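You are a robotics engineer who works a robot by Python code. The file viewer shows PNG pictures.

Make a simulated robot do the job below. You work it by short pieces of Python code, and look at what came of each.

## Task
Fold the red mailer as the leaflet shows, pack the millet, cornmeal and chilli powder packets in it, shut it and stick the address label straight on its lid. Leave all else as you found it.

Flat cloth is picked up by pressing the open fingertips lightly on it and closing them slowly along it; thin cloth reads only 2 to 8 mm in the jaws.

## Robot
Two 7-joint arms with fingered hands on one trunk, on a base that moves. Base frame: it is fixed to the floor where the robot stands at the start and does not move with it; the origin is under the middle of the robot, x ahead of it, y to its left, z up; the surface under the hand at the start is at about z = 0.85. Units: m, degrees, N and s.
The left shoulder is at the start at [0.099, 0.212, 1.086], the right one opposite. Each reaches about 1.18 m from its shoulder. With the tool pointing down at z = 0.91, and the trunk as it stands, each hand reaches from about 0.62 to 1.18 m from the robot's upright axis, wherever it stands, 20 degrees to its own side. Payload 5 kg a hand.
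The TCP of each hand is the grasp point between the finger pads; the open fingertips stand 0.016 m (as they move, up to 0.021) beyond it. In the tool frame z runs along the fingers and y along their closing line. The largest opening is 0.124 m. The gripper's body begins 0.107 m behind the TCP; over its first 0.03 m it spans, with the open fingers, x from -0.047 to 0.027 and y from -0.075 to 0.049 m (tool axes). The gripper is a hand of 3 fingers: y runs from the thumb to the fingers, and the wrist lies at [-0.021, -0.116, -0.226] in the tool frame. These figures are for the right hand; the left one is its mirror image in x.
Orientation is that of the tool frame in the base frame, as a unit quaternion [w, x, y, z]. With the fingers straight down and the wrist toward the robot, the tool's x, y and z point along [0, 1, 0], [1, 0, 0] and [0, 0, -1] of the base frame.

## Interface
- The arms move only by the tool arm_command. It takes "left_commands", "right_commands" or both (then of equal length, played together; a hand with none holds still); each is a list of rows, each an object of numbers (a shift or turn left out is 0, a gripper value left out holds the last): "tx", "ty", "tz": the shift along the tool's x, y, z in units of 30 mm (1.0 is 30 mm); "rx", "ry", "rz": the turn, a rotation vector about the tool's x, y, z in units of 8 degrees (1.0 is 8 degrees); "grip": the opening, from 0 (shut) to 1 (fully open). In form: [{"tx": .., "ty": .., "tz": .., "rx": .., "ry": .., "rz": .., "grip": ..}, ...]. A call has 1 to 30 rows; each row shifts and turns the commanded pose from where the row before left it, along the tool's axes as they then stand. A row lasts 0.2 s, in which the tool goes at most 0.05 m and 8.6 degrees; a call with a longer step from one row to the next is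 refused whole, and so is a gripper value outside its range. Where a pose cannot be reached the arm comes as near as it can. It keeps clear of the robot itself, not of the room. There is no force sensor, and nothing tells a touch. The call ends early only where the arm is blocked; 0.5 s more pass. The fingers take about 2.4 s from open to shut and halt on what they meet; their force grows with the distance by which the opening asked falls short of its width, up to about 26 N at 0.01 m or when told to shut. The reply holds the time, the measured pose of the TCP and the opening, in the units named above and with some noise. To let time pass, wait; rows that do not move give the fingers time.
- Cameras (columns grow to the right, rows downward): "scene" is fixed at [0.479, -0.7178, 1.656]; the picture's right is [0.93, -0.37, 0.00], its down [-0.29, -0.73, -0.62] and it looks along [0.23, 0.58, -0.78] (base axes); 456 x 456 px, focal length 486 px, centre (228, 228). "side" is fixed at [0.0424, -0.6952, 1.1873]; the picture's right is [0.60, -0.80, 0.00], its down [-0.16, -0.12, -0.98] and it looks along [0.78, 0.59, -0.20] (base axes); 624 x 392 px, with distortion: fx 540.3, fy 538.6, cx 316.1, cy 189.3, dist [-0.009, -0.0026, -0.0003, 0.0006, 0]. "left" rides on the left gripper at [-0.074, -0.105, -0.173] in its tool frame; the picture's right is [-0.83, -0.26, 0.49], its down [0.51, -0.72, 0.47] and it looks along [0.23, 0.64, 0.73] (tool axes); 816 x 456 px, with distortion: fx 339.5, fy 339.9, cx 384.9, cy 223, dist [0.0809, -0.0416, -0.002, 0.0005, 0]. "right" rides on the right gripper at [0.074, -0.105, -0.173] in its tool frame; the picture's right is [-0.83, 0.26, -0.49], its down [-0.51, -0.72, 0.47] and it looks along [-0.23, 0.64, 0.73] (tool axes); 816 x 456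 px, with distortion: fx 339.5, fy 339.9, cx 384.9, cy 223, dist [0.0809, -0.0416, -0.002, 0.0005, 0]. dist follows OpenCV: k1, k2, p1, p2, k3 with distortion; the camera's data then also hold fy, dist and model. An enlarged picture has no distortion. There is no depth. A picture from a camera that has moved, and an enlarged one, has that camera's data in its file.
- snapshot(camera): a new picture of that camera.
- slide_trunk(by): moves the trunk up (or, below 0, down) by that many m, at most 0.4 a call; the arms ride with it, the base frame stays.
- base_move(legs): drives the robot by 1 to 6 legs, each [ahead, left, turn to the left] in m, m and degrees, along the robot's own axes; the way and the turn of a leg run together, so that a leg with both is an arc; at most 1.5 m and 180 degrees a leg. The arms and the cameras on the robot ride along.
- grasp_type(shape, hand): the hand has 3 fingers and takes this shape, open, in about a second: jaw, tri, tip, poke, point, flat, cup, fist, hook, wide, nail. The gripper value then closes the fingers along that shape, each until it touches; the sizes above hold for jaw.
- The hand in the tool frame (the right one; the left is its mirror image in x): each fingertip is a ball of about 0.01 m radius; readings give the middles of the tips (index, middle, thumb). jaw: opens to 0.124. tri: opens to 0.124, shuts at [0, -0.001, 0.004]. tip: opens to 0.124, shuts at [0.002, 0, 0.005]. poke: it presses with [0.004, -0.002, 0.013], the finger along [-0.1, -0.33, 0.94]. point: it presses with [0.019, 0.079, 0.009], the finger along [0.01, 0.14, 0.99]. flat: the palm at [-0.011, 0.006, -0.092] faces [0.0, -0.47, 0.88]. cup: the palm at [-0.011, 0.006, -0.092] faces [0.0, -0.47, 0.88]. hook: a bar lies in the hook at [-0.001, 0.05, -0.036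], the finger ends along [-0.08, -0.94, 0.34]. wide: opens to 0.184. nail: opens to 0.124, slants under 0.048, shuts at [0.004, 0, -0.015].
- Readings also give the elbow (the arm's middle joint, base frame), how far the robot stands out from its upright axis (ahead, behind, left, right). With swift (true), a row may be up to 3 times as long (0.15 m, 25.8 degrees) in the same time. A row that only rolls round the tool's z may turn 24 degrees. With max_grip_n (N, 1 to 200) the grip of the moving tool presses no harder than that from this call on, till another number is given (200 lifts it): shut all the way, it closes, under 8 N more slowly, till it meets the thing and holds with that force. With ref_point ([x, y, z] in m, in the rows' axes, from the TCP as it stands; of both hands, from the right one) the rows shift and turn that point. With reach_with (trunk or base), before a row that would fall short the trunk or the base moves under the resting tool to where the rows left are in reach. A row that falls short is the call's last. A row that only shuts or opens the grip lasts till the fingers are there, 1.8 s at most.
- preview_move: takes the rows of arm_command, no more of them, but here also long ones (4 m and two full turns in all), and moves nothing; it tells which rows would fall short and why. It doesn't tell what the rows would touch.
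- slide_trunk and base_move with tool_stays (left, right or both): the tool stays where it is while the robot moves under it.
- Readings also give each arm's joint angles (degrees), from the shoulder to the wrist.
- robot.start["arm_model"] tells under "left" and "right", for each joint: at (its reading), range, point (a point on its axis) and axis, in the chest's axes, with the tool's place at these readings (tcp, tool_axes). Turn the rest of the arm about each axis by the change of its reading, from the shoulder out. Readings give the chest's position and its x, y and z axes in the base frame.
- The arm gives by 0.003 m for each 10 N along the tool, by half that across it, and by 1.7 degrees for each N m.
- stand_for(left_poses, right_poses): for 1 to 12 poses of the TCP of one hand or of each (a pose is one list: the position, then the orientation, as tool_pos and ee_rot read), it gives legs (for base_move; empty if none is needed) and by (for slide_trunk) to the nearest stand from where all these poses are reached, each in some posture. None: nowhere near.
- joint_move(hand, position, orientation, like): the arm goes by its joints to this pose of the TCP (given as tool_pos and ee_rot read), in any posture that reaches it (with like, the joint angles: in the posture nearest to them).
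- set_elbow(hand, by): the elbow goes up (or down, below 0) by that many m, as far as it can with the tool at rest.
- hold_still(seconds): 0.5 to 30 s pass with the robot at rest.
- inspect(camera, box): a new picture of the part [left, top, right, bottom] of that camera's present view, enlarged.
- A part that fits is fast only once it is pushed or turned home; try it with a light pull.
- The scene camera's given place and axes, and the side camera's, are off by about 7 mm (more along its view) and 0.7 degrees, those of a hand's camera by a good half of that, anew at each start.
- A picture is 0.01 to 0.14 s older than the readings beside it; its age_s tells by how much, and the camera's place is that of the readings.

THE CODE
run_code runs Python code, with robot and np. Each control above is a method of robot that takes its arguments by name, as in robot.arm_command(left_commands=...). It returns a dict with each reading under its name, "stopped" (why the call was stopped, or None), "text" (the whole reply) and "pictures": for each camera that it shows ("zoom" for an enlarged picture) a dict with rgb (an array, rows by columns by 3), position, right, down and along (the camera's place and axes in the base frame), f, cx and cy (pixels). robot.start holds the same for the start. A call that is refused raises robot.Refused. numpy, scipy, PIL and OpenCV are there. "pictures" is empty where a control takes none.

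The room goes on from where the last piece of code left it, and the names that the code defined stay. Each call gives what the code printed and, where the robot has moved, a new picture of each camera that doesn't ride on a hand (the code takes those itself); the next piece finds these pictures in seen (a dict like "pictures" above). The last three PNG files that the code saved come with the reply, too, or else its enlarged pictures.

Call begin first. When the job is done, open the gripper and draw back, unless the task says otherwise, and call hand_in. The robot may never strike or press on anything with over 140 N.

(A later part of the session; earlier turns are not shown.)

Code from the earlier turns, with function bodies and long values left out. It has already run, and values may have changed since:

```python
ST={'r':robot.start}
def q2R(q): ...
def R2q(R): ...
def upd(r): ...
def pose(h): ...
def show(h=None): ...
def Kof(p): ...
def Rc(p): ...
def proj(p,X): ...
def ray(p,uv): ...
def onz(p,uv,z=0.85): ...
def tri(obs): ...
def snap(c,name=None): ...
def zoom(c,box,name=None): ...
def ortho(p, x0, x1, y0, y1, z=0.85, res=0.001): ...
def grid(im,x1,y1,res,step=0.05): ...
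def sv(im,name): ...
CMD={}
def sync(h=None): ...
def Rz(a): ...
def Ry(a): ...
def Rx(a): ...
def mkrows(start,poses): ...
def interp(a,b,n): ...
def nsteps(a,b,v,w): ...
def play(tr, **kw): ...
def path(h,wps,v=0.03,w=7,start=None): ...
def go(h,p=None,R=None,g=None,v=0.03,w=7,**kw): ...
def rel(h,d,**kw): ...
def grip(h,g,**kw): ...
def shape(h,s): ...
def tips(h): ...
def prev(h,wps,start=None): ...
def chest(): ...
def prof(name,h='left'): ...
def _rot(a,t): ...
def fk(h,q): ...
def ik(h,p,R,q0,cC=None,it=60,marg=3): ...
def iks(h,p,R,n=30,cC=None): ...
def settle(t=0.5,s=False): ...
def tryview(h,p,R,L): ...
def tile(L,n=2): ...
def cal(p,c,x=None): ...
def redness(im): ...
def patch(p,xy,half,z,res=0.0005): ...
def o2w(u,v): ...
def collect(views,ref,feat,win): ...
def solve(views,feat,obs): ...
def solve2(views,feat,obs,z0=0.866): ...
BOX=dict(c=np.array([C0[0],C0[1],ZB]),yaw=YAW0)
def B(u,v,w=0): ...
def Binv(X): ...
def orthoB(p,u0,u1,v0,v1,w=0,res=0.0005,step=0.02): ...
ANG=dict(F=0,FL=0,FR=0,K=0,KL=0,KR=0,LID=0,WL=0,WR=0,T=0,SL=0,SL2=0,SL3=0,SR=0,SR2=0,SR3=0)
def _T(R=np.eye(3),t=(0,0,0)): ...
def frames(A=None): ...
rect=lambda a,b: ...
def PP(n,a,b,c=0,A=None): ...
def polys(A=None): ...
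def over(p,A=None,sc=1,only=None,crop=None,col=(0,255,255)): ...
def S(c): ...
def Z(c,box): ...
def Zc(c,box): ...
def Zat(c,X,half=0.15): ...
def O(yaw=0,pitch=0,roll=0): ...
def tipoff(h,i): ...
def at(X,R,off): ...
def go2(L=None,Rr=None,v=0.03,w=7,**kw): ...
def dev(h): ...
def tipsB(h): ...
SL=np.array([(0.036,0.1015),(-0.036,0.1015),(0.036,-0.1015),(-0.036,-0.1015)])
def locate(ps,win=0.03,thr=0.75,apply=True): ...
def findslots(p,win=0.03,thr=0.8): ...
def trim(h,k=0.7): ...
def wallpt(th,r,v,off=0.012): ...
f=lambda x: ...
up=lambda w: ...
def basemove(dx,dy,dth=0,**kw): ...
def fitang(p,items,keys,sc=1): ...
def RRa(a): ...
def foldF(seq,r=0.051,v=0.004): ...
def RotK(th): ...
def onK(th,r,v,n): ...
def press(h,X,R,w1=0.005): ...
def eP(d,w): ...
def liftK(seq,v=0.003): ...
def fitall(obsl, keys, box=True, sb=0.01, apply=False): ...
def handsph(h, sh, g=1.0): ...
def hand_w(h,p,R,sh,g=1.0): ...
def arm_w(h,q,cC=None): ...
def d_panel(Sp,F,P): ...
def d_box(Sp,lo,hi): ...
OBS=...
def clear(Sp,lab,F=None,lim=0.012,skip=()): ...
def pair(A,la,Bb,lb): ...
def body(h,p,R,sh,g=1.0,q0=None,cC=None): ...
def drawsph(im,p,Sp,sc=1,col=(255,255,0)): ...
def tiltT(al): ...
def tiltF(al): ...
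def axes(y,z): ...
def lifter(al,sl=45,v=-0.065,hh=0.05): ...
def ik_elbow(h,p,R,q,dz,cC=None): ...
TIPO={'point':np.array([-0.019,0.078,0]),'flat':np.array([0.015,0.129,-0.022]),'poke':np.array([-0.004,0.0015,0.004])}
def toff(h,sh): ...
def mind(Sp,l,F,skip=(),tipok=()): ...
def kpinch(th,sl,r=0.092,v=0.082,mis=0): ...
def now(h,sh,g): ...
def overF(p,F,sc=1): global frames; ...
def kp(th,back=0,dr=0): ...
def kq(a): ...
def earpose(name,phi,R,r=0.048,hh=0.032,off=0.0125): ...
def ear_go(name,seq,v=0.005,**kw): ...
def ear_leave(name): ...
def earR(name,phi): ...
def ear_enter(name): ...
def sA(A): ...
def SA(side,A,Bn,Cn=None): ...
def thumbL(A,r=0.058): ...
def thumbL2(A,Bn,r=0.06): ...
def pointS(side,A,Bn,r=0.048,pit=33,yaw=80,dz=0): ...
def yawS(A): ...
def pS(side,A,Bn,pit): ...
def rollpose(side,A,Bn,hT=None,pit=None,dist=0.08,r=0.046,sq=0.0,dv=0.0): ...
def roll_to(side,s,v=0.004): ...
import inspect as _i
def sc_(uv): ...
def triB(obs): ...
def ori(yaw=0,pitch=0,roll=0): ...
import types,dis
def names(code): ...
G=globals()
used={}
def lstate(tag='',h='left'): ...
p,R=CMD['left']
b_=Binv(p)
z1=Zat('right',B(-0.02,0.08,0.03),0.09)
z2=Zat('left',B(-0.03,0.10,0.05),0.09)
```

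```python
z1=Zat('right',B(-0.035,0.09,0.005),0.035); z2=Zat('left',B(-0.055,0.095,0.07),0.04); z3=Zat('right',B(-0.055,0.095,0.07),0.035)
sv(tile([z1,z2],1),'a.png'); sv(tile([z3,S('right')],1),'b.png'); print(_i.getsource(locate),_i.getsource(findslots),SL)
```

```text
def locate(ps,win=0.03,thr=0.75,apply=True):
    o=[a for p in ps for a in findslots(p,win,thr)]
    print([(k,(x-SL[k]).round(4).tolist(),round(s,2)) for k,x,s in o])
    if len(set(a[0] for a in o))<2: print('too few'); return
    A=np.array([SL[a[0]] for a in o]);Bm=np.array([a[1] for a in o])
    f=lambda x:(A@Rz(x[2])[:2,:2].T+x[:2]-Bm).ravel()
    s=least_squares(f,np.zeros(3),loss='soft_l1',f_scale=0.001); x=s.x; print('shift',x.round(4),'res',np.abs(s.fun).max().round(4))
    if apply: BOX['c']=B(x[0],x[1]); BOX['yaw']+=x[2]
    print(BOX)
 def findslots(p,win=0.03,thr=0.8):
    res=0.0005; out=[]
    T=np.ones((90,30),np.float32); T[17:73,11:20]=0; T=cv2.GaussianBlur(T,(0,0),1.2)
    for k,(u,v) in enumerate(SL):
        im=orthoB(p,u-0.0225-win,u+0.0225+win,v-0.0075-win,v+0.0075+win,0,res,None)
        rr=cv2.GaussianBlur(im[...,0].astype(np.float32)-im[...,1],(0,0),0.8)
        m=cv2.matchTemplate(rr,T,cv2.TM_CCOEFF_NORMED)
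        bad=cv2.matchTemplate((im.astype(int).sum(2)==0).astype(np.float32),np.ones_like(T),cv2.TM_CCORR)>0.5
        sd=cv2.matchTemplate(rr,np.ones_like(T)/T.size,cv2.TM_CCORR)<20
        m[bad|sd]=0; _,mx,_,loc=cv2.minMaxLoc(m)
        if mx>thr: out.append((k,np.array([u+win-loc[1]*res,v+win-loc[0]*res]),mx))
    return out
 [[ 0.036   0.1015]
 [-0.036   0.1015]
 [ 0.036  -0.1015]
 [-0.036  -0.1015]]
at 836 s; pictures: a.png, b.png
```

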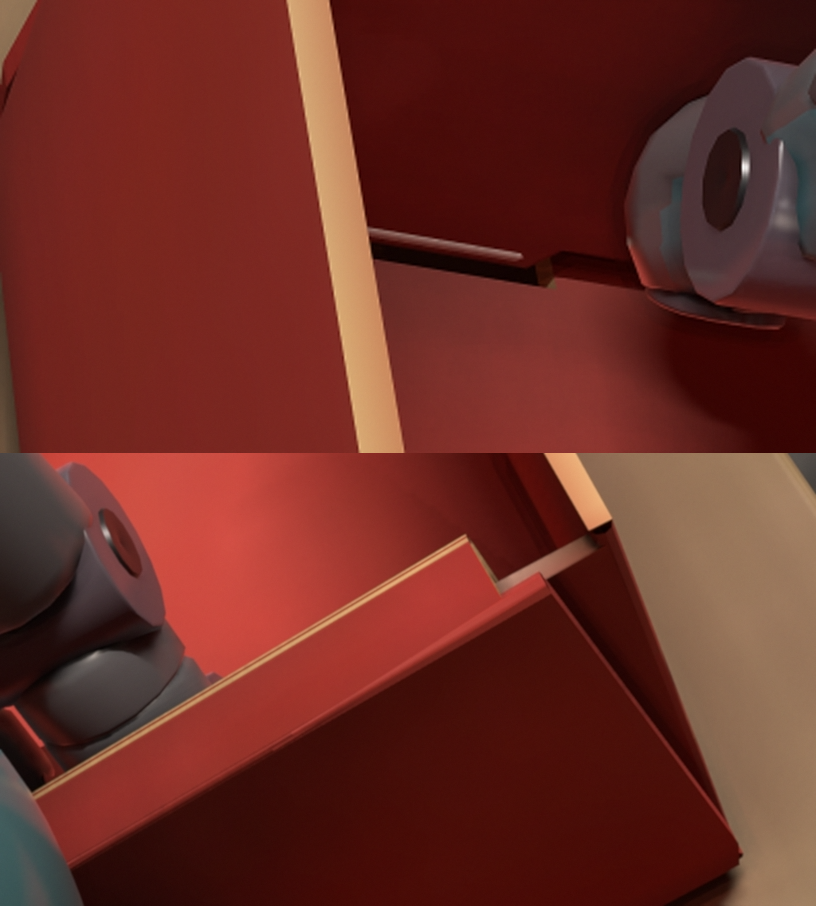

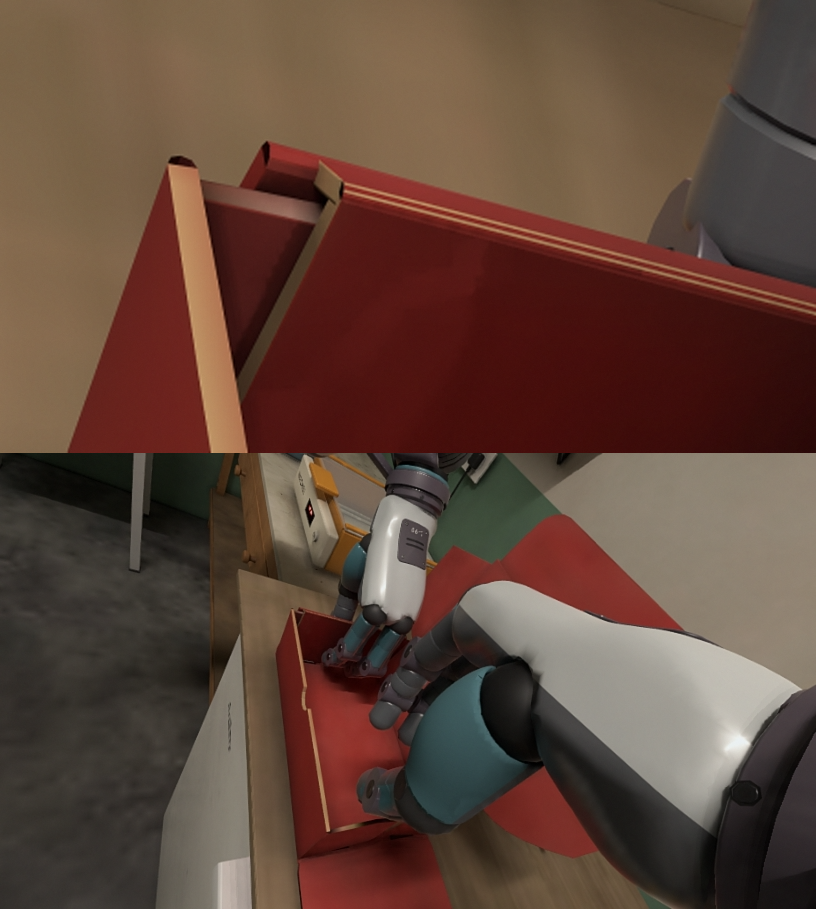

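```python
p,R=CMD['left']
go('left',p+up(-0.003),R,v=0.002); settle(); lstate('down3')
za=Zat('right',B(-0.035,0.09,0.005),0.035)
go('left',p+up(-0.006),O(-90,-9),v=0.002,w=1.5); settle(); lstate('tip')
zb=Zat('right',B(-0.035,0.09,0.005),0.035); z3=Zat('right',B(-0.055,0.095,0.07),0.035)
sv(tile([za,zb],1),'a.png'); sv(tile([z3],1),'b.png')
```

```text
down3 open 0.011 [[81.7, 19.5], [80.3, 19.3], [104.6, 23.3]] dev [-1.4 -0.4 -0.9]
  dev left [-1.2 -1.2  2.3] mm 0.3 deg
tip open 0.0106 [[81.9, 19.1], [81.5, 18.9], [105.7, 23.3]] dev [-1.2 -1.1  2.3]
at 839 s; pictures: scene, side, a.png, b.png
```

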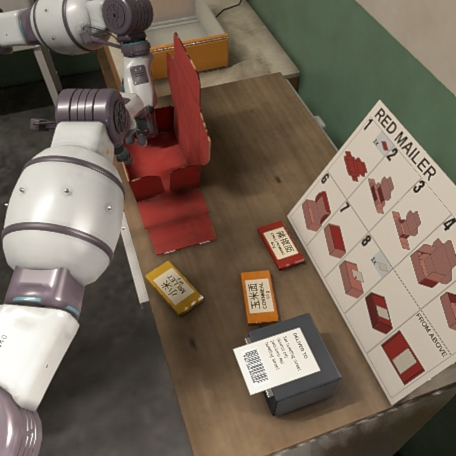

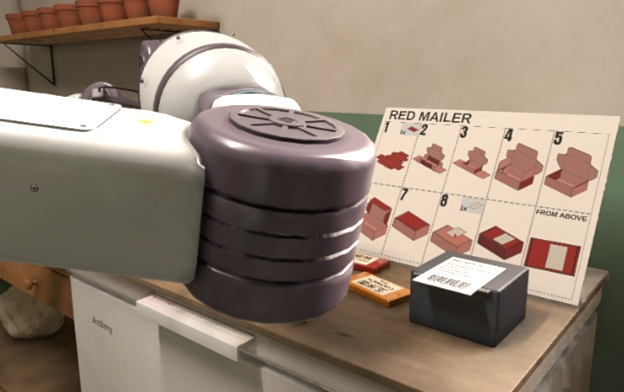

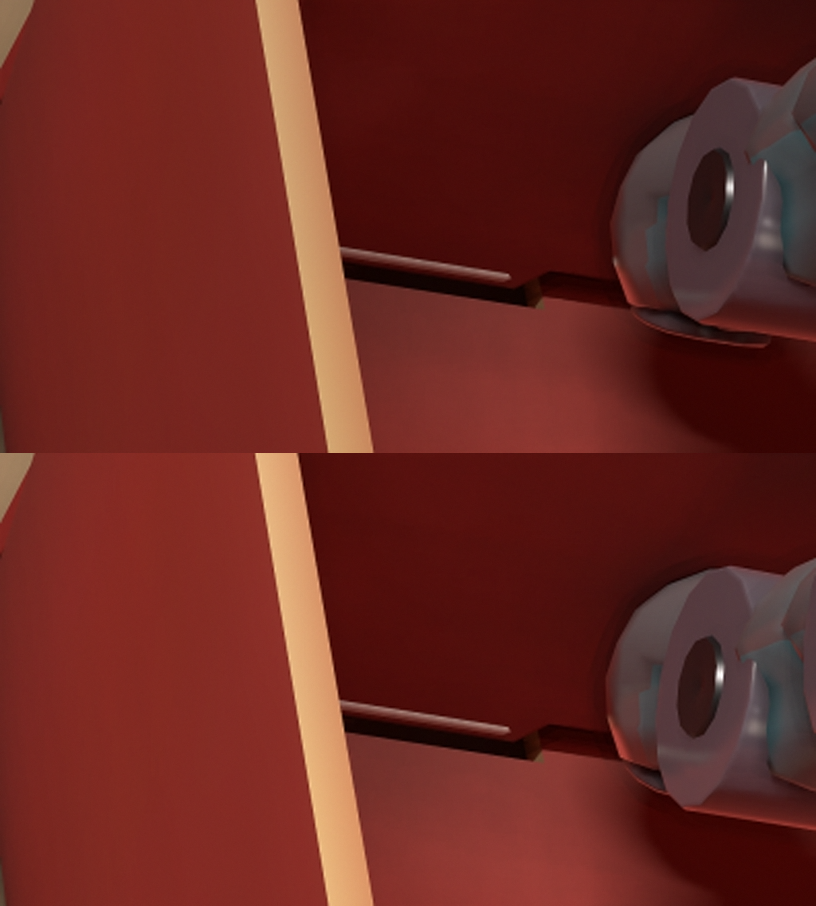

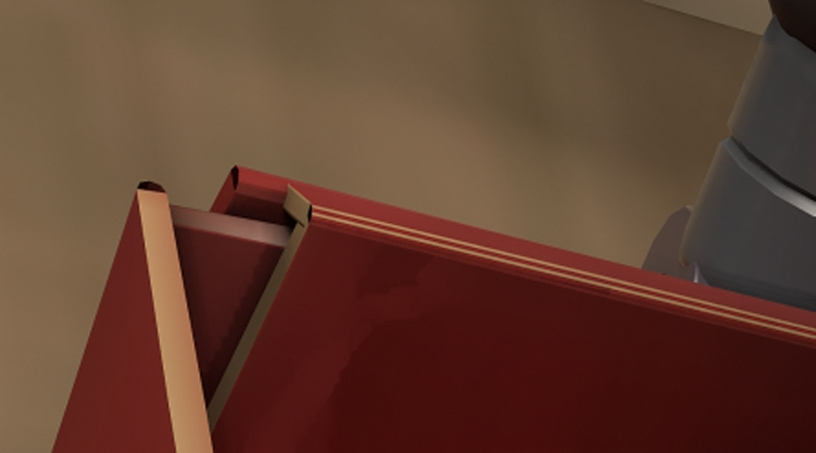

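```python
p,R=CMD['left']
go('left',p+up(0.002),O(-90,-4),v=0.002,w=2)
grip('left',0.17); settle(); lstate('eased')
za=Zat('right',B(-0.035,0.09,0.005),0.035); z3=Zat('right',B(-0.055,0.095,0.07),0.035)
sv(tile([za,z3],1),'a.png')
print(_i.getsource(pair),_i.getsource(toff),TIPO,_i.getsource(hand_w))
```

```text
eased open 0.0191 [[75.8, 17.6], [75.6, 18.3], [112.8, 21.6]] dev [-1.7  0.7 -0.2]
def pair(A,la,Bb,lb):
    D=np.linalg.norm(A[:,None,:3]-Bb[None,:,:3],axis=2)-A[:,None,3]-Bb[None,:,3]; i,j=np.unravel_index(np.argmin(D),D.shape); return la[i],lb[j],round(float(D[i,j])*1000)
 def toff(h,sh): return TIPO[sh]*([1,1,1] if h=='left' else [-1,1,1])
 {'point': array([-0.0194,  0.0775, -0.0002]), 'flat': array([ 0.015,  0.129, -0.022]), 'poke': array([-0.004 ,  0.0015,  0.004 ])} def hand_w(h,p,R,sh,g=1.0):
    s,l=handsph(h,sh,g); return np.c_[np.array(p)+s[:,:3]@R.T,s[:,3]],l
at 842 s; pictures: scene, side, a.png
```

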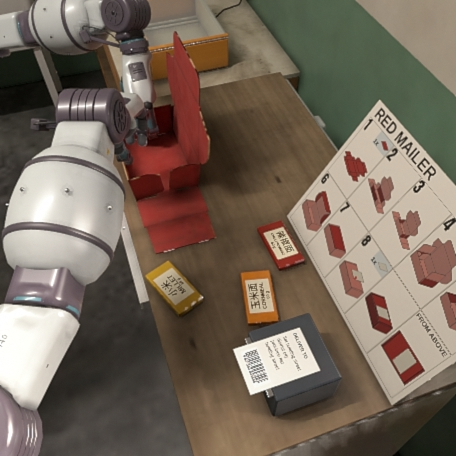

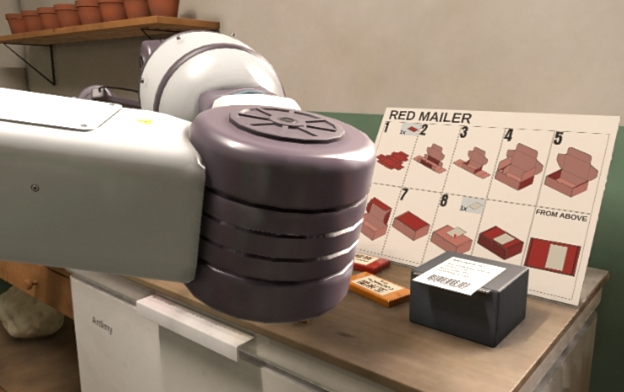

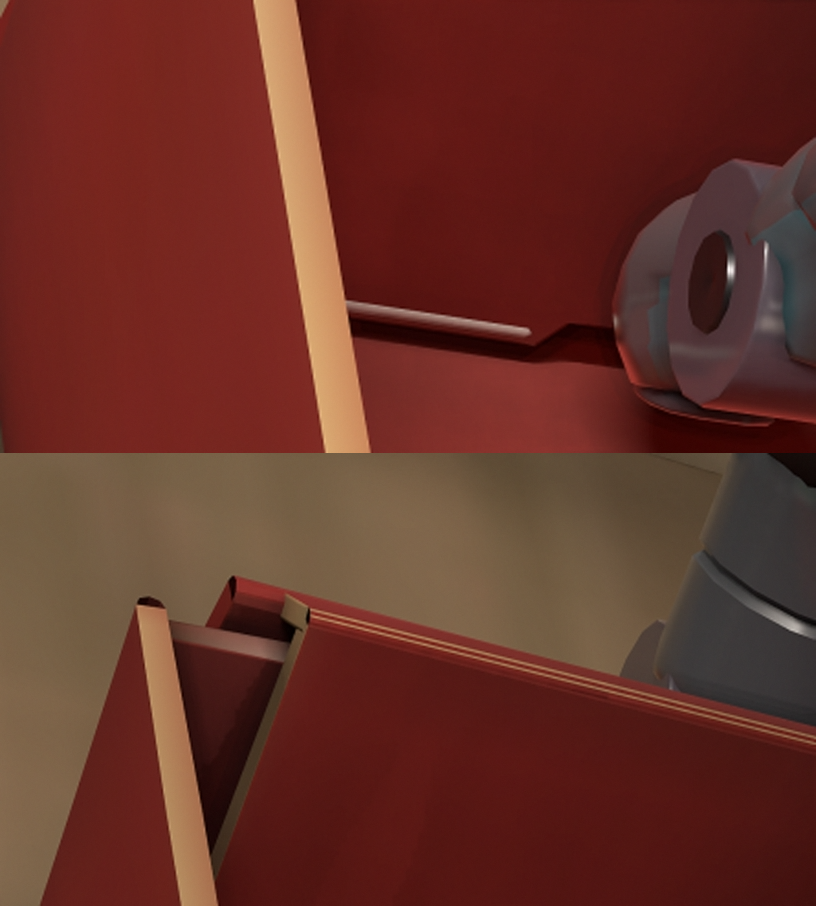

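```python
grip('left',0.0); settle(1.5); lstate('shut')
p,R=CMD['left']; go('left',p+up(-0.002),R,v=0.002); settle(); lstate('down')
pr=S('right'); pl=S('left'); zs=Zat('scene',B(0,-0.03,0.02),0.15)
A=SA('SL',90,75,105)
locate([zs],0.02,0.7,apply=False)
z1=Zat('right',B(-0.03,0.06,0.04),0.12); z2=Zat('left',B(-0.0,0.09,0.04),0.12)
sv(np.vstack([over(z1,A,only=['SL','SL2','SL3','F','floor']),over(z2,A,only=['SL','SL2','F','floor'])]),'a.png')
sv(over(zs,A,sc=2,only=['F','K','floor','SR','SR2','SR3']),'b.png')
```

```text
shut open 0.0125 [[79.7, 19.5], [79.6, 19.1], [103.4, 22.4]] dev [-2.6 -1.  -0.1]
  dev left [-2.   1.1  1.2] mm 0.2 deg
down open 0.0121 [[81.8, 18.8], [81.7, 18.4], [105.5, 21.7]] dev [-2.   1.1  1.2]
[(2, [-0.0015, -0.0145], 0.86), (3, [-0.0015, -0.0135], 0.84)]
shift [-0.0001 -0.014  -0.7957] res 0.0
{'c': array([0.6405, 0.1158, 0.8659]), 'yaw': np.float64(-2.251637927288508)}
at 846 s; pictures: scene, side, a.png, b.png
```

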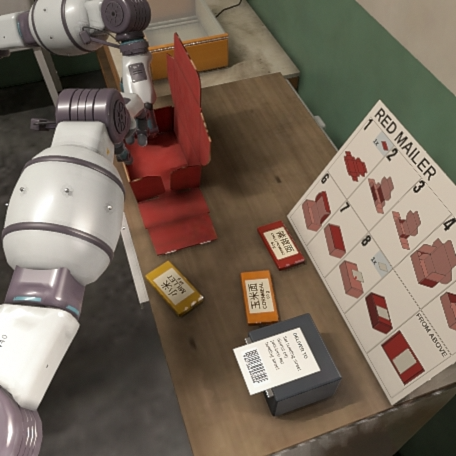

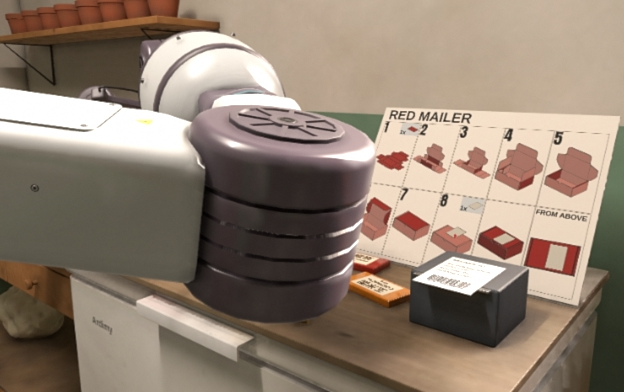

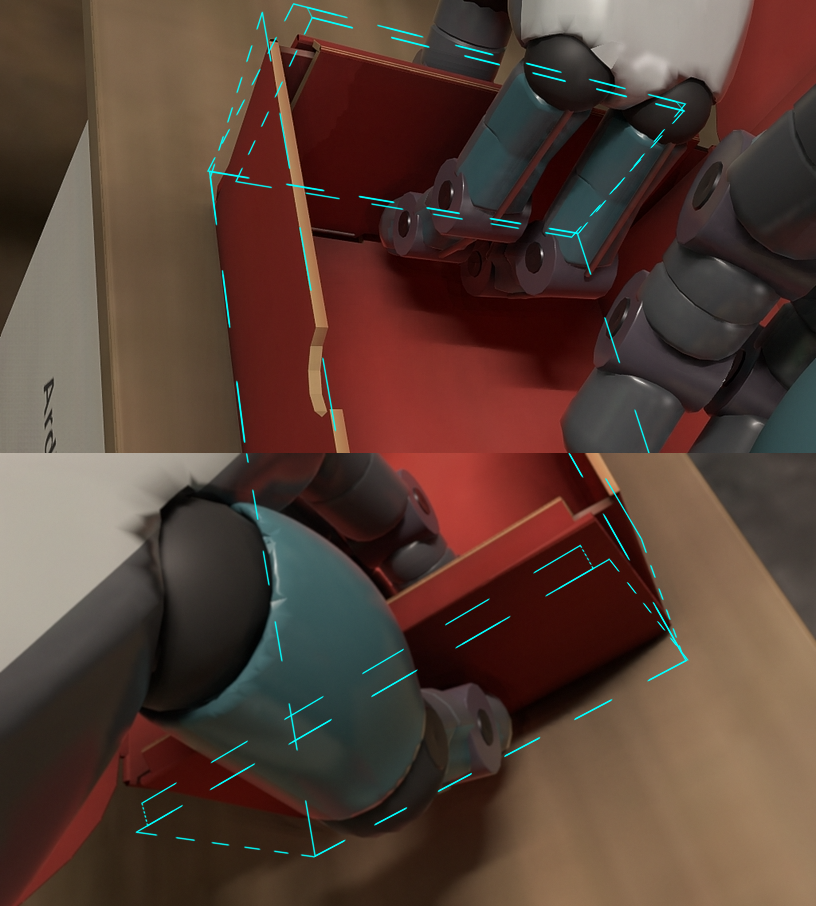

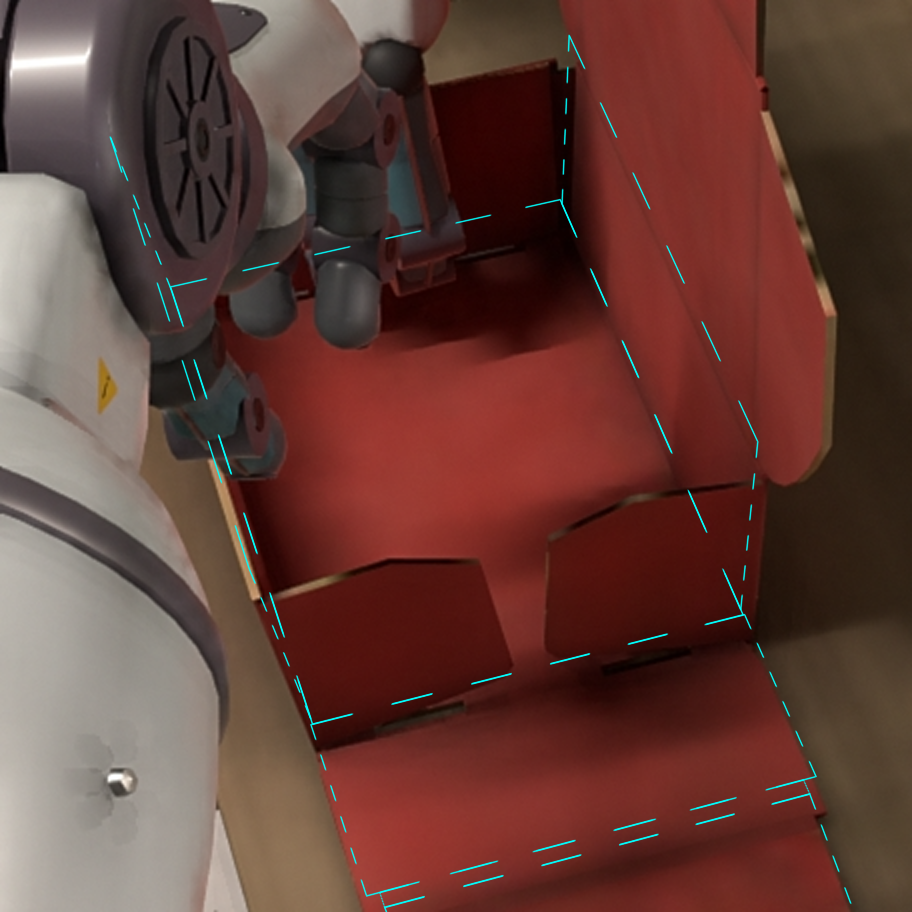

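```python
BOX['c']=B(-0.0001,-0.0135); BOX['yaw']+=-0.4; ANG.update(SA('SL',90,72,108))
pL,RLh=pose('left'); SpL,labL,_,_=body('left',pL,RLh,'jaw',0.1)
for sh in ['point','poke']:
  for u_ in [-0.045,-0.052]:
    for yaw in [20,40,55,70]:
      for pit in ([0,12,25] if sh=='point' else [25,40]):
        R=O(yaw,pit); p=at(B(u_,0.1005,0.085),R,toff('right',sh))
        Sp,lab,q,ok=body('right',p,R,sh)
        print(sh,u_,yaw,pit,ok,pair(Sp,lab,SpL,labL),clear(Sp,lab,skip=('SL','SL2','SL3','FL')))
```

```text
point -0.045 20 0 True ('ix1', 'palm', 9) {}
point -0.045 20 12 True ('ixT', 'ix0', 13) {}
point -0.045 20 25 True ('ixT', 'ix0', 13) {}
point -0.045 40 0 True ('ix1', 'palm', 6) {}
point -0.045 40 12 True ('ix1', 'palm', 11) {}
point -0.045 40 25 True ('ixT', 'ix0', 13) {'F': ('md1', 12)}
point -0.045 55 0 True ('ix1', 'palm', 3) {}
point -0.045 55 12 True ('ix1', 'palm', 8) {}
point -0.045 55 25 True ('ix1', 'ix0', 10) {'F': ('md1', 12)}
point -0.045 70 0 True ('md0', 'ix0', -1) {}
point -0.045 70 12 True ('ix1', 'palm', 3) {}
point -0.045 70 25 True ('ix1', 'ix0', 5) {}
point -0.052 20 0 True ('ix1', 'palm', 15) {}
point -0.052 20 12 True ('ixT', 'ix0', 18) {}
point -0.052 20 25 True ('ixT', 'ix0', 18) {}
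point -0.052 40 0 True ('ix1', 'palm', 12) {}
point -0.052 40 12 True ('ix1', 'palm', 18) {}
point -0.052 40 25 True ('ixT', 'ix0', 18) {}
point -0.052 55 0 True ('ix1', 'palm', 10) {}
point -0.052 55 12 True ('ix1', 'palm', 14) {}
point -0.052 55 25 True ('ix1', 'ix0', 17) {'F': ('md1', 9)}
point -0.052 70 0 True ('md0', 'ix0', 1) {}
point -0.052 70 12 True ('md0', 'ix0', 9) {}
point -0.052 70 25 True ('ix1', 'ix0', 12) {}
poke -0.045 20 25 True ('md0', 'palm', -22) {}
poke -0.045 20 40 True ('md0', 'palm', -8) {}
poke -0.045 40 25 True ('md0', 'palm', -26) {}
poke -0.045 40 40 True ('md0', 'palm', -13) {}
poke -0.045 55 25 True ('md0', 'palm', -26) {}
poke -0.045 55 40 True ('md0', 'palm', -17) {}
poke -0.045 70 25 True ('md0', 'palm', -24) {}
poke -0.045 70 40 True ('md0', 'palm', -20) {}
poke -0.052 20 25 True ('md0', 'palm', -15) {}
poke -0.052 20 40 True ('md0', 'palm', -1) {}
poke -0.052 40 25 True ('md0', 'palm', -19) {}
poke -0.052 40 40 True ('md0', 'palm', -7) {}
poke -0.052 55 25 True ('md0', 'palm', -19) {}
poke -0.052 55 40 True ('md0', 'palm', -11) {}
poke -0.052 70 25 True ('md0', 'palm', -17) {}
poke -0.052 70 40 True ('md0', 'palm', -13) {}
at 846 s; pictures: none, as the robot has not moved
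```

```python
shape('right','point'); sync('right')
Rp=O(25,6); off=toff('right','point')
go('right',at(B(-0.06,0.0,0.13),Rp,off),Rp,v=0.03)
go('right',at(B(-0.075,0.10,0.115),Rp,off),Rp,v=0.02)
go('right',at(B(-0.049,0.1015,0.094),Rp,off),Rp,v=0.01); settle()
print(tipsB('right').tolist(),dev('right')); lstate()
z2=Zat('left',B(-0.04,0.10,0.075),0.06); z1=Zat('right',B(-0.04,0.1,0.05),0.1)
A=None
sv(np.vstack([over(z1,A,only=['SL','SL2','SL3','F','floor']),over(z2,A,only=['SL','SL2','F','floor'])]),'a.png')
```

```text
[[-0.0488, 0.1017, 0.0928], [-0.1189, 0.0336, 0.1533], [-0.0895, 0.0874, 0.1209]] [ 0.5  0.8 -0.6]
 open 0.0118 [[95.6, 17.6], [95.0, 18.5], [118.4, 21.7]] dev [-2.   1.   1.2]
at 852 s; pictures: scene, side, a.png
```

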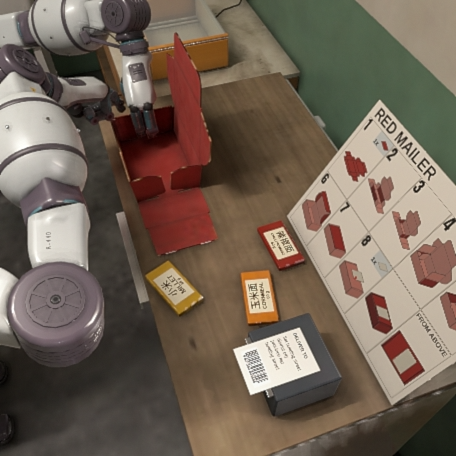

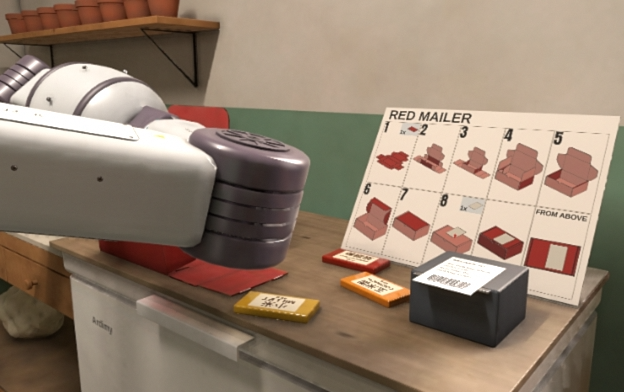

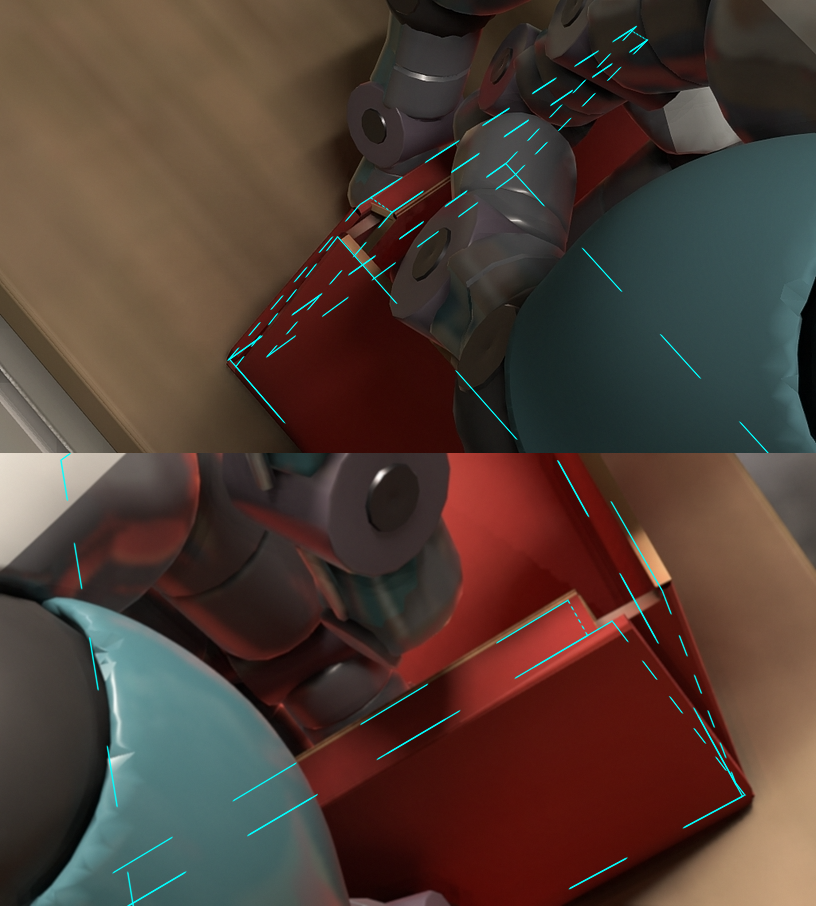

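```python
ims=[]
def tabview(side=1,half=0.075):
    z=Zat('scene',B(0,0.1*side,0.01),half); return np.asarray(z['rgb']).astype(np.uint8)
ims.append(tabview())
for w_ in [0.086,0.081,0.077,0.073]:
    go('right',at(B(-0.049,0.102,w_),Rp,off),Rp,v=0.002); settle()
    print(w_,tipsB('right')[0].tolist(),dev('right')); lstate()
    if w_<0.085: ims.append(tabview())
sv(tile(ims,2),'a.png')
z2=Zat('left',B(-0.04,0.10,0.075),0.05); sv(tile([z2],1),'b.png')
```

```text
0.086 [-0.0497, 0.1011, 0.0852] [-0.4 -0.3 -0.2]
 open 0.0118 [[95.6, 17.6], [95.0, 18.5], [118.4, 21.7]] dev [-2.   1.   1.2]
0.081 [-0.0486, 0.1008, 0.0811] [ 0.6 -0.6  0.5]
 open 0.012 [[96.1, 18.6], [94.7, 17.8], [118.8, 22.0]] dev [-1.8  0.9  1.2]
0.077 [-0.0478, 0.1009, 0.079] [ 0.  -1.4  1.9]
 open 0.012 [[96.1, 18.6], [94.7, 17.8], [118.8, 22.0]] dev [-1.8  0.9  1.2]
  dev right [0.9 0.3 4.6] mm 1.2 deg
0.073 [-0.0477, 0.1015, 0.0803] [1.  0.3 5. ]
 open 0.0112 [[96.0, 18.8], [94.6, 18.0], [118.7, 22.2]] dev [-1.9  0.8  1.4]
at 858 s; pictures: scene, side, a.png, b.png
```

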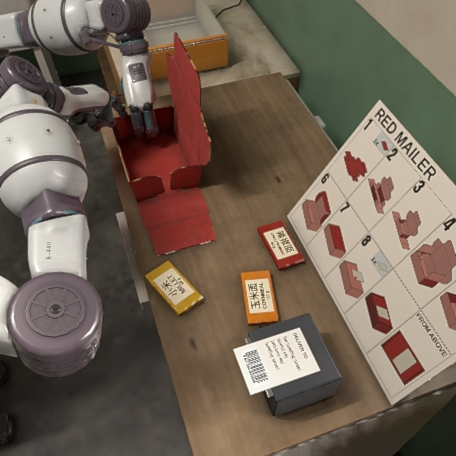

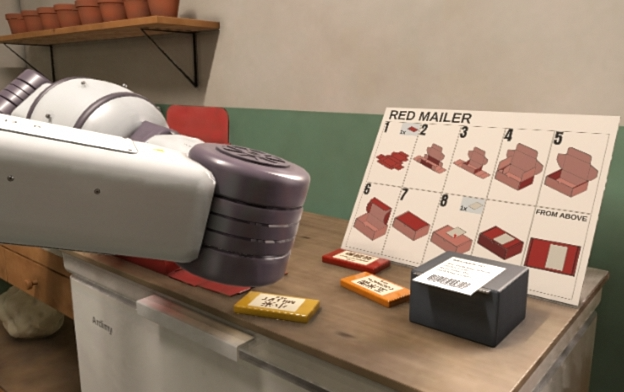

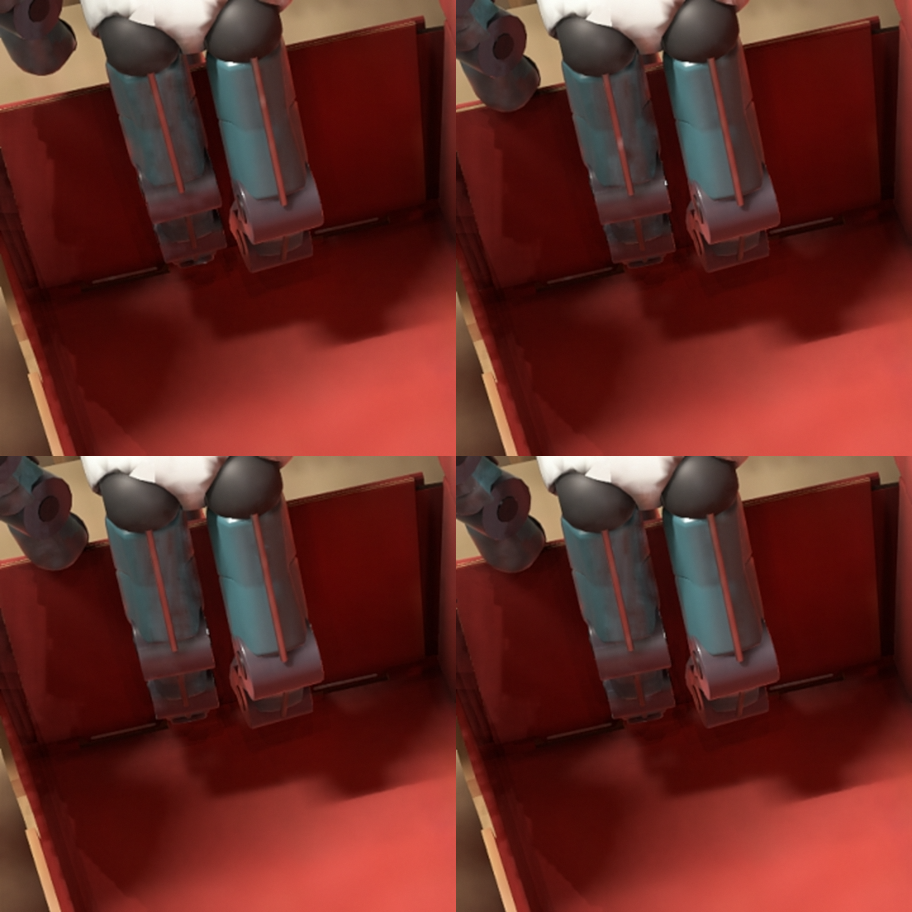

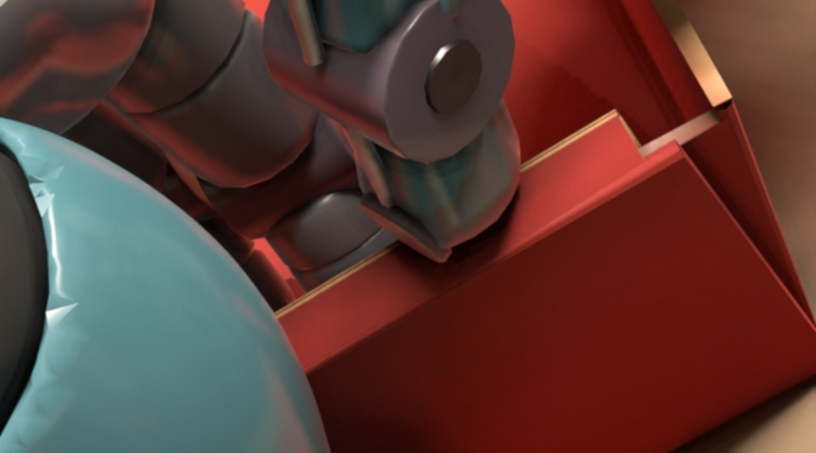

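```python
def bright(im,g=2.0): return np.clip(np.asarray(im).astype(float)*g,0,255).astype(np.uint8)
def tab2(side=1,u=-0.036):
    z=Zat('scene',B(u,0.1*side,0.005),0.08); return bright(np.asarray(z['rgb']),2.2)
go('right',at(B(-0.049,0.1015,0.068),Rp,off),Rp,v=0.002); settle(); print(tipsB('right')[0].tolist(),dev('right'))
i1=tab2(1,0)
grip('left',0.2); settle(); lstate('eased'); i2=tab2(1,0)
go('right',at(B(-0.049,0.1015,0.09),Rp,off),Rp,v=0.004); settle(); i3=tab2(1,0)
sv(tile([i1,i2,i3],2),'a.png')
```

```text
dev right [2.1 0.7 7.1] mm 2.3 deg
[-0.0459, 0.102, 0.0793] [2.1 0.9 7. ]
eased open 0.0259 [[85.5, 14.9], [85.4, 15.9], [129.8, 20.7]] dev [-2.7 -1.1 -0.2]
at 865 s; pictures: scene, side, a.png
```

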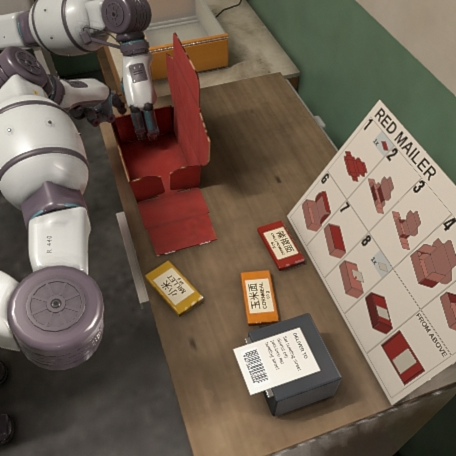

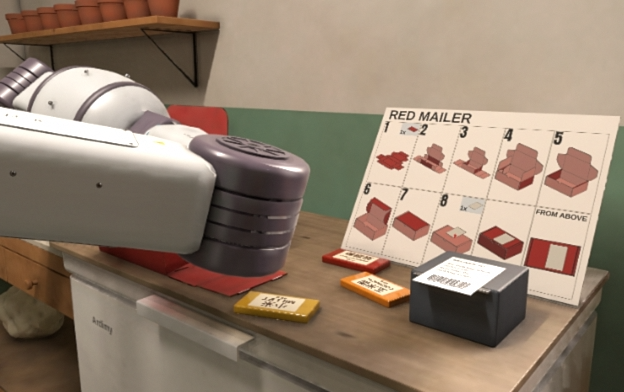

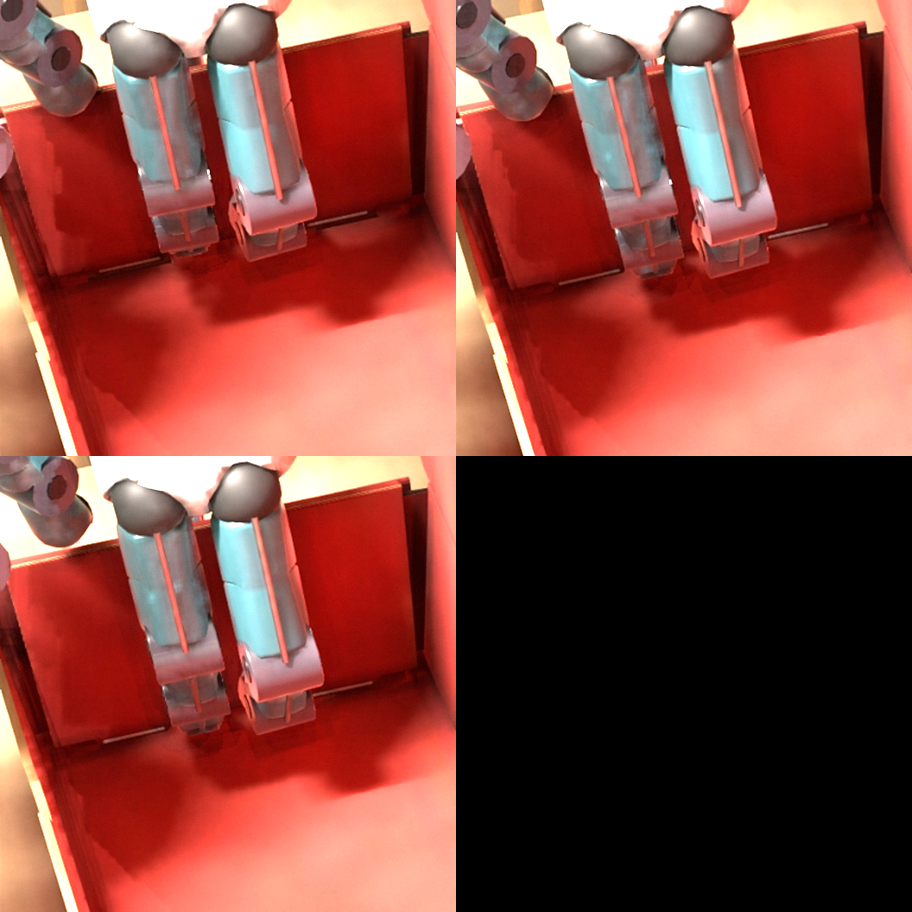

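```python
grip('left',0.0); settle(1.5); lstate('shut')
go('right',at(B(-0.09,0.10,0.125),Rp,off),Rp,v=0.02)
def campose(h,C,R):
    o=np.array([0.074 if h=='right' else -0.074,-0.105,-0.173]); return C-R@o
Rv=O(0,22); pv=campose('right',B(-0.36,0.10,0.15),Rv); print(pv,Binv(pv))
Sp,lab,q,ok=body('right',pv,Rv,'point'); print(ok,q,clear(Sp,lab,lim=0.03),OBS)
print(prev('right',[(pv+up(0.09),Rv),(pv,Rv)]))
```

```text
shut open 0.0031 [[101.2, 16.6], [100.5, 17.3], [125.1, 20.1]] dev [-0.5 -0.1 -0.1]
[0.4435 0.1374 0.8949] [-0.1978  0.026   0.0289]
True [ 117.6933   22.8495 -107.4217  140.8708   22.021  -112.      116.2709] {} {'table': ((0.528, -0.58, 0), (1.07, 0.355, 0.863)), 'handle': ((0.5, -0.32, 0.8), (0.54, 0.02, 0.85)), 'wall': ((1.06, -2, 0), (2, 2, 3)), 'bench': ((0.6, 0.38, 0), (1.1, 1.5, 0.82)), 'hatch': ((0.68, 0.49, 0.8), (0.99, 0.85, 0.91)), 'disp': ((0.62, -0.53, 0.86), (0.77, -0.385, 0.935))}
every row is in reach
right fingertips at the last pose, as now bent (base frame): [[0.516, 0.153, 0.923], [0.409, 0.125, 0.956], [0.468, 0.159, 0.938]]
at 869 s; pictures: scene, side
```

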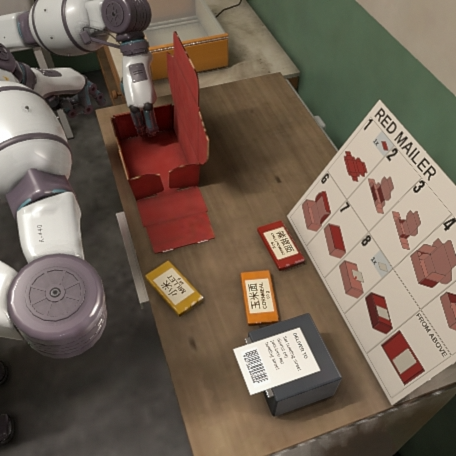

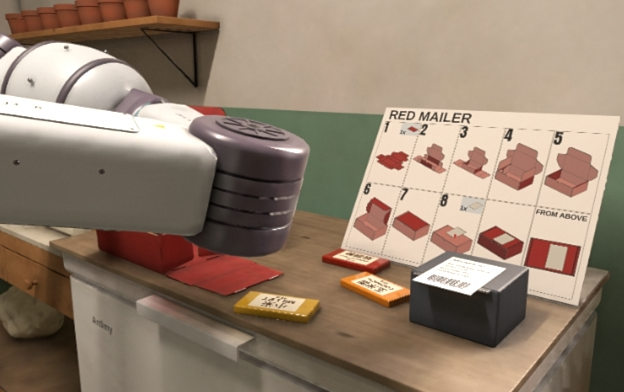

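```python
Rv=O(8,10); pv=campose('right',B(-0.27,0.108,0.25),Rv); print(Binv(pv))
Sp,lab,q,ok=body('right',pv,Rv,'point'); print(ok,q.round(),clear(Sp,lab,lim=0.02))
go('right',pv,Rv,v=0.03); settle()
z1=Zat('right',B(-0.066,0.108,0.07),0.045); z2=Zat('left',B(-0.06,0.108,0.07),0.04); zs=Zat('scene',B(0,0.02,0.02),0.15)
locate([zs],0.02,0.7,apply=False)
sv(tile([z1,z2],1),'a.png'); sv(tab2(1,0),'b.png'); lstate()
```

```text
[-0.1276  0.0533  0.0979]
True [ 106.   28.  -77.  131.   35. -103.   84.] {}
[(1, [0.003, 0.0085], 0.75), (2, [-0.0185, 0.0035], 0.74), (3, [-0.02, 0.009], 0.82)]
shift [-0.0082  0.0054 -6.0515] res 0.0013
{'c': array([0.6399, 0.1023, 0.8659]), 'yaw': np.float64(-2.651637927288508)}
 open 0.0031 [[101.1, 16.9], [99.5, 16.9], [124.6, 20.6]] dev [-0.8 -0.2  0.3]
at 871 s; pictures: scene, side, a.png, b.png
```

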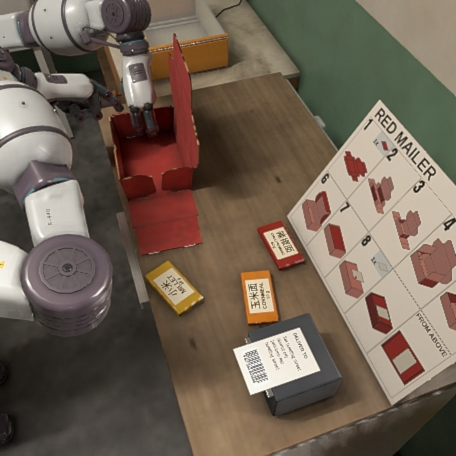

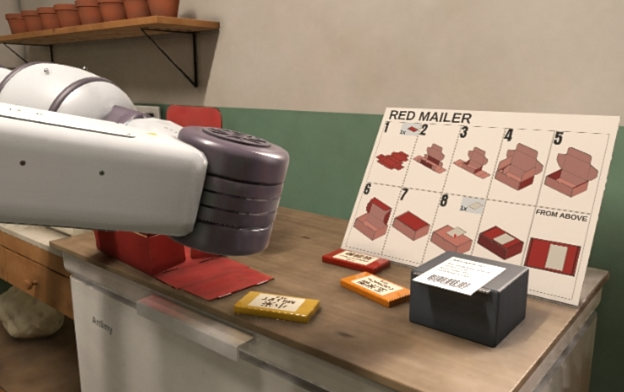

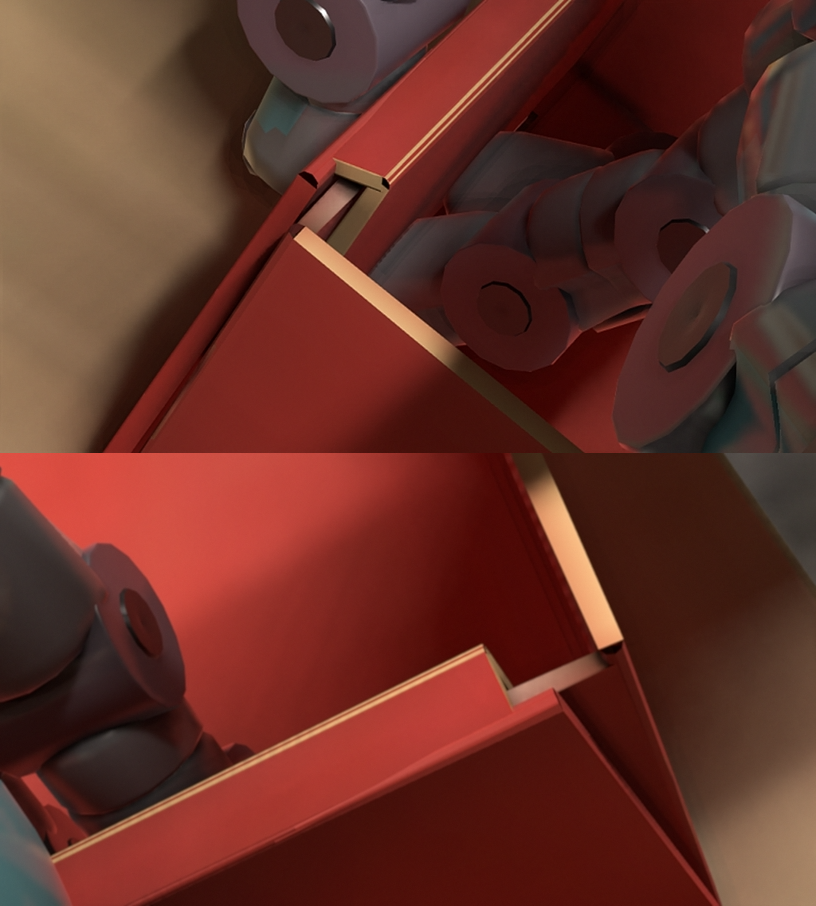

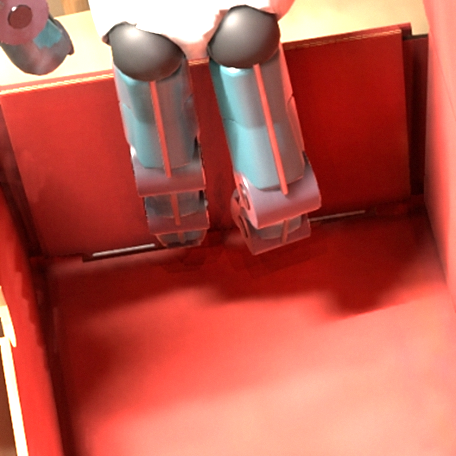

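```python
p,R=CMD['left']
go('left',p+np.array([0.004,0,0]),Rz(5.5)@R,v=0.002,w=1); settle(); lstate()
zs=Zat('scene',B(0,0.02,0.02),0.15); locate([zs],0.025,0.7,apply=True)
Rv=O(30,0); pv=campose('right',B(-0.135,0.035,0.29),Rv); 
pL,RLh=pose('left'); SpL,labL,_,_=body('left',pL,RLh,'jaw',0.1)
Sp,lab,q,ok=body('right',pv,Rv,'point'); print(Binv(pv),ok,q.round(),clear(Sp,lab,lim=0.02),pair(Sp,lab,SpL,labL))
Rv2=O(65,10); pv2=campose('right',B(-0.115,-0.17,0.26),Rv2); 
Sp,lab,q,ok=body('right',pv2,Rv2,'point'); print(Binv(pv2),ok,q.round(),clear(Sp,lab,lim=0.02),pair(Sp,lab,SpL,labL))
```

```text
open 0.0029 [[100.8, 16.0], [101.0, 17.6], [124.4, 20.7]] dev [-1.2 -0.1  0.3]
[(1, [0.0015, 0.0055], 0.72), (2, [0.0065, 0.0075], 0.78), (3, [0.0055, 0.006], 0.8)]
shift [0.0037 0.0066 1.2859] res 0.0005
{'c': array([0.644 , 0.1087, 0.8659]), 'yaw': np.float64(-1.3657588710473936)}
[-0.0071  0.0234  0.117 ] True [111.  33. -74. 110.  59. -77.  46.] {} ('thT', 'palm', -2)
[ 0.0085 -0.0803  0.1079] True [113.  50. -79. 105.  94. -49. -12.] {} ('ixT', 'md0', 39)
at 873 s; pictures: scene, side, 1161_zoom.png
```

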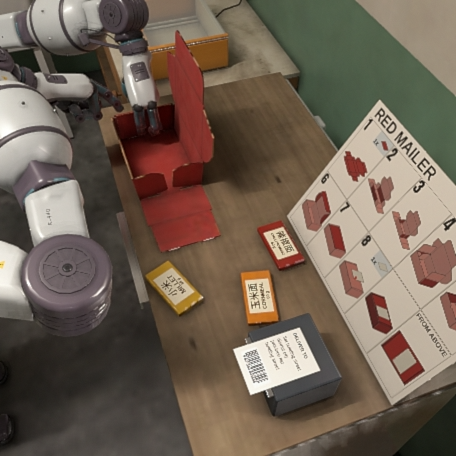

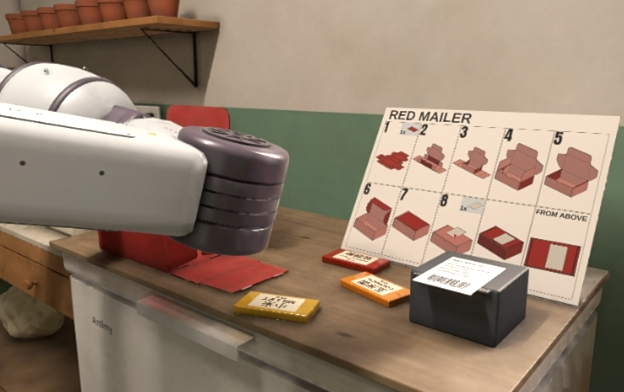

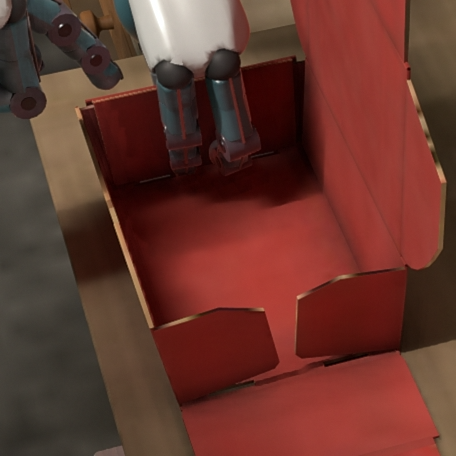

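```python
go('right',CMD['right'][0]+np.array([-0.01,-0.05,0.04]),v=0.03); shape('right','jaw'); grip('right',0.0); sync('right')
views=[]
for Rv,C in [(O(30,0),B(-0.13,0.01,0.28)),(O(65,10),B(-0.115,-0.16,0.245))]:
    pv=campose('right',C,Rv); Sp,lab,q,ok=body('right',pv,Rv,'jaw',0); pr_=pair(Sp,lab,SpL,labL); print(Binv(pv),ok,clear(Sp,lab,lim=0.015),pr_)
    if pr_[2]>12:
        go('right',pv,Rv,v=0.03); settle(); views.append(Zat('right',B(-0.036,0.10,0.0),0.05))
sv(np.vstack([bright(v_['rgb'],2.0) for v_ in views]),'a.png')
```

```text
dev right [-0.6  1.8  2.2] mm 0.2 deg
[-0.0021 -0.0016  0.107 ] True {} ('ix1', 'md0', 20)
  dev right [ 1.8 -0.6 -2.5] mm 0.4 deg
[ 0.0085 -0.0703  0.0929] True {} ('md0', 'md0', 83)
  dev right [ 2.6 -1.5 -0.9] mm 0.1 deg
at 884 s; pictures: scene, side, a.png
```

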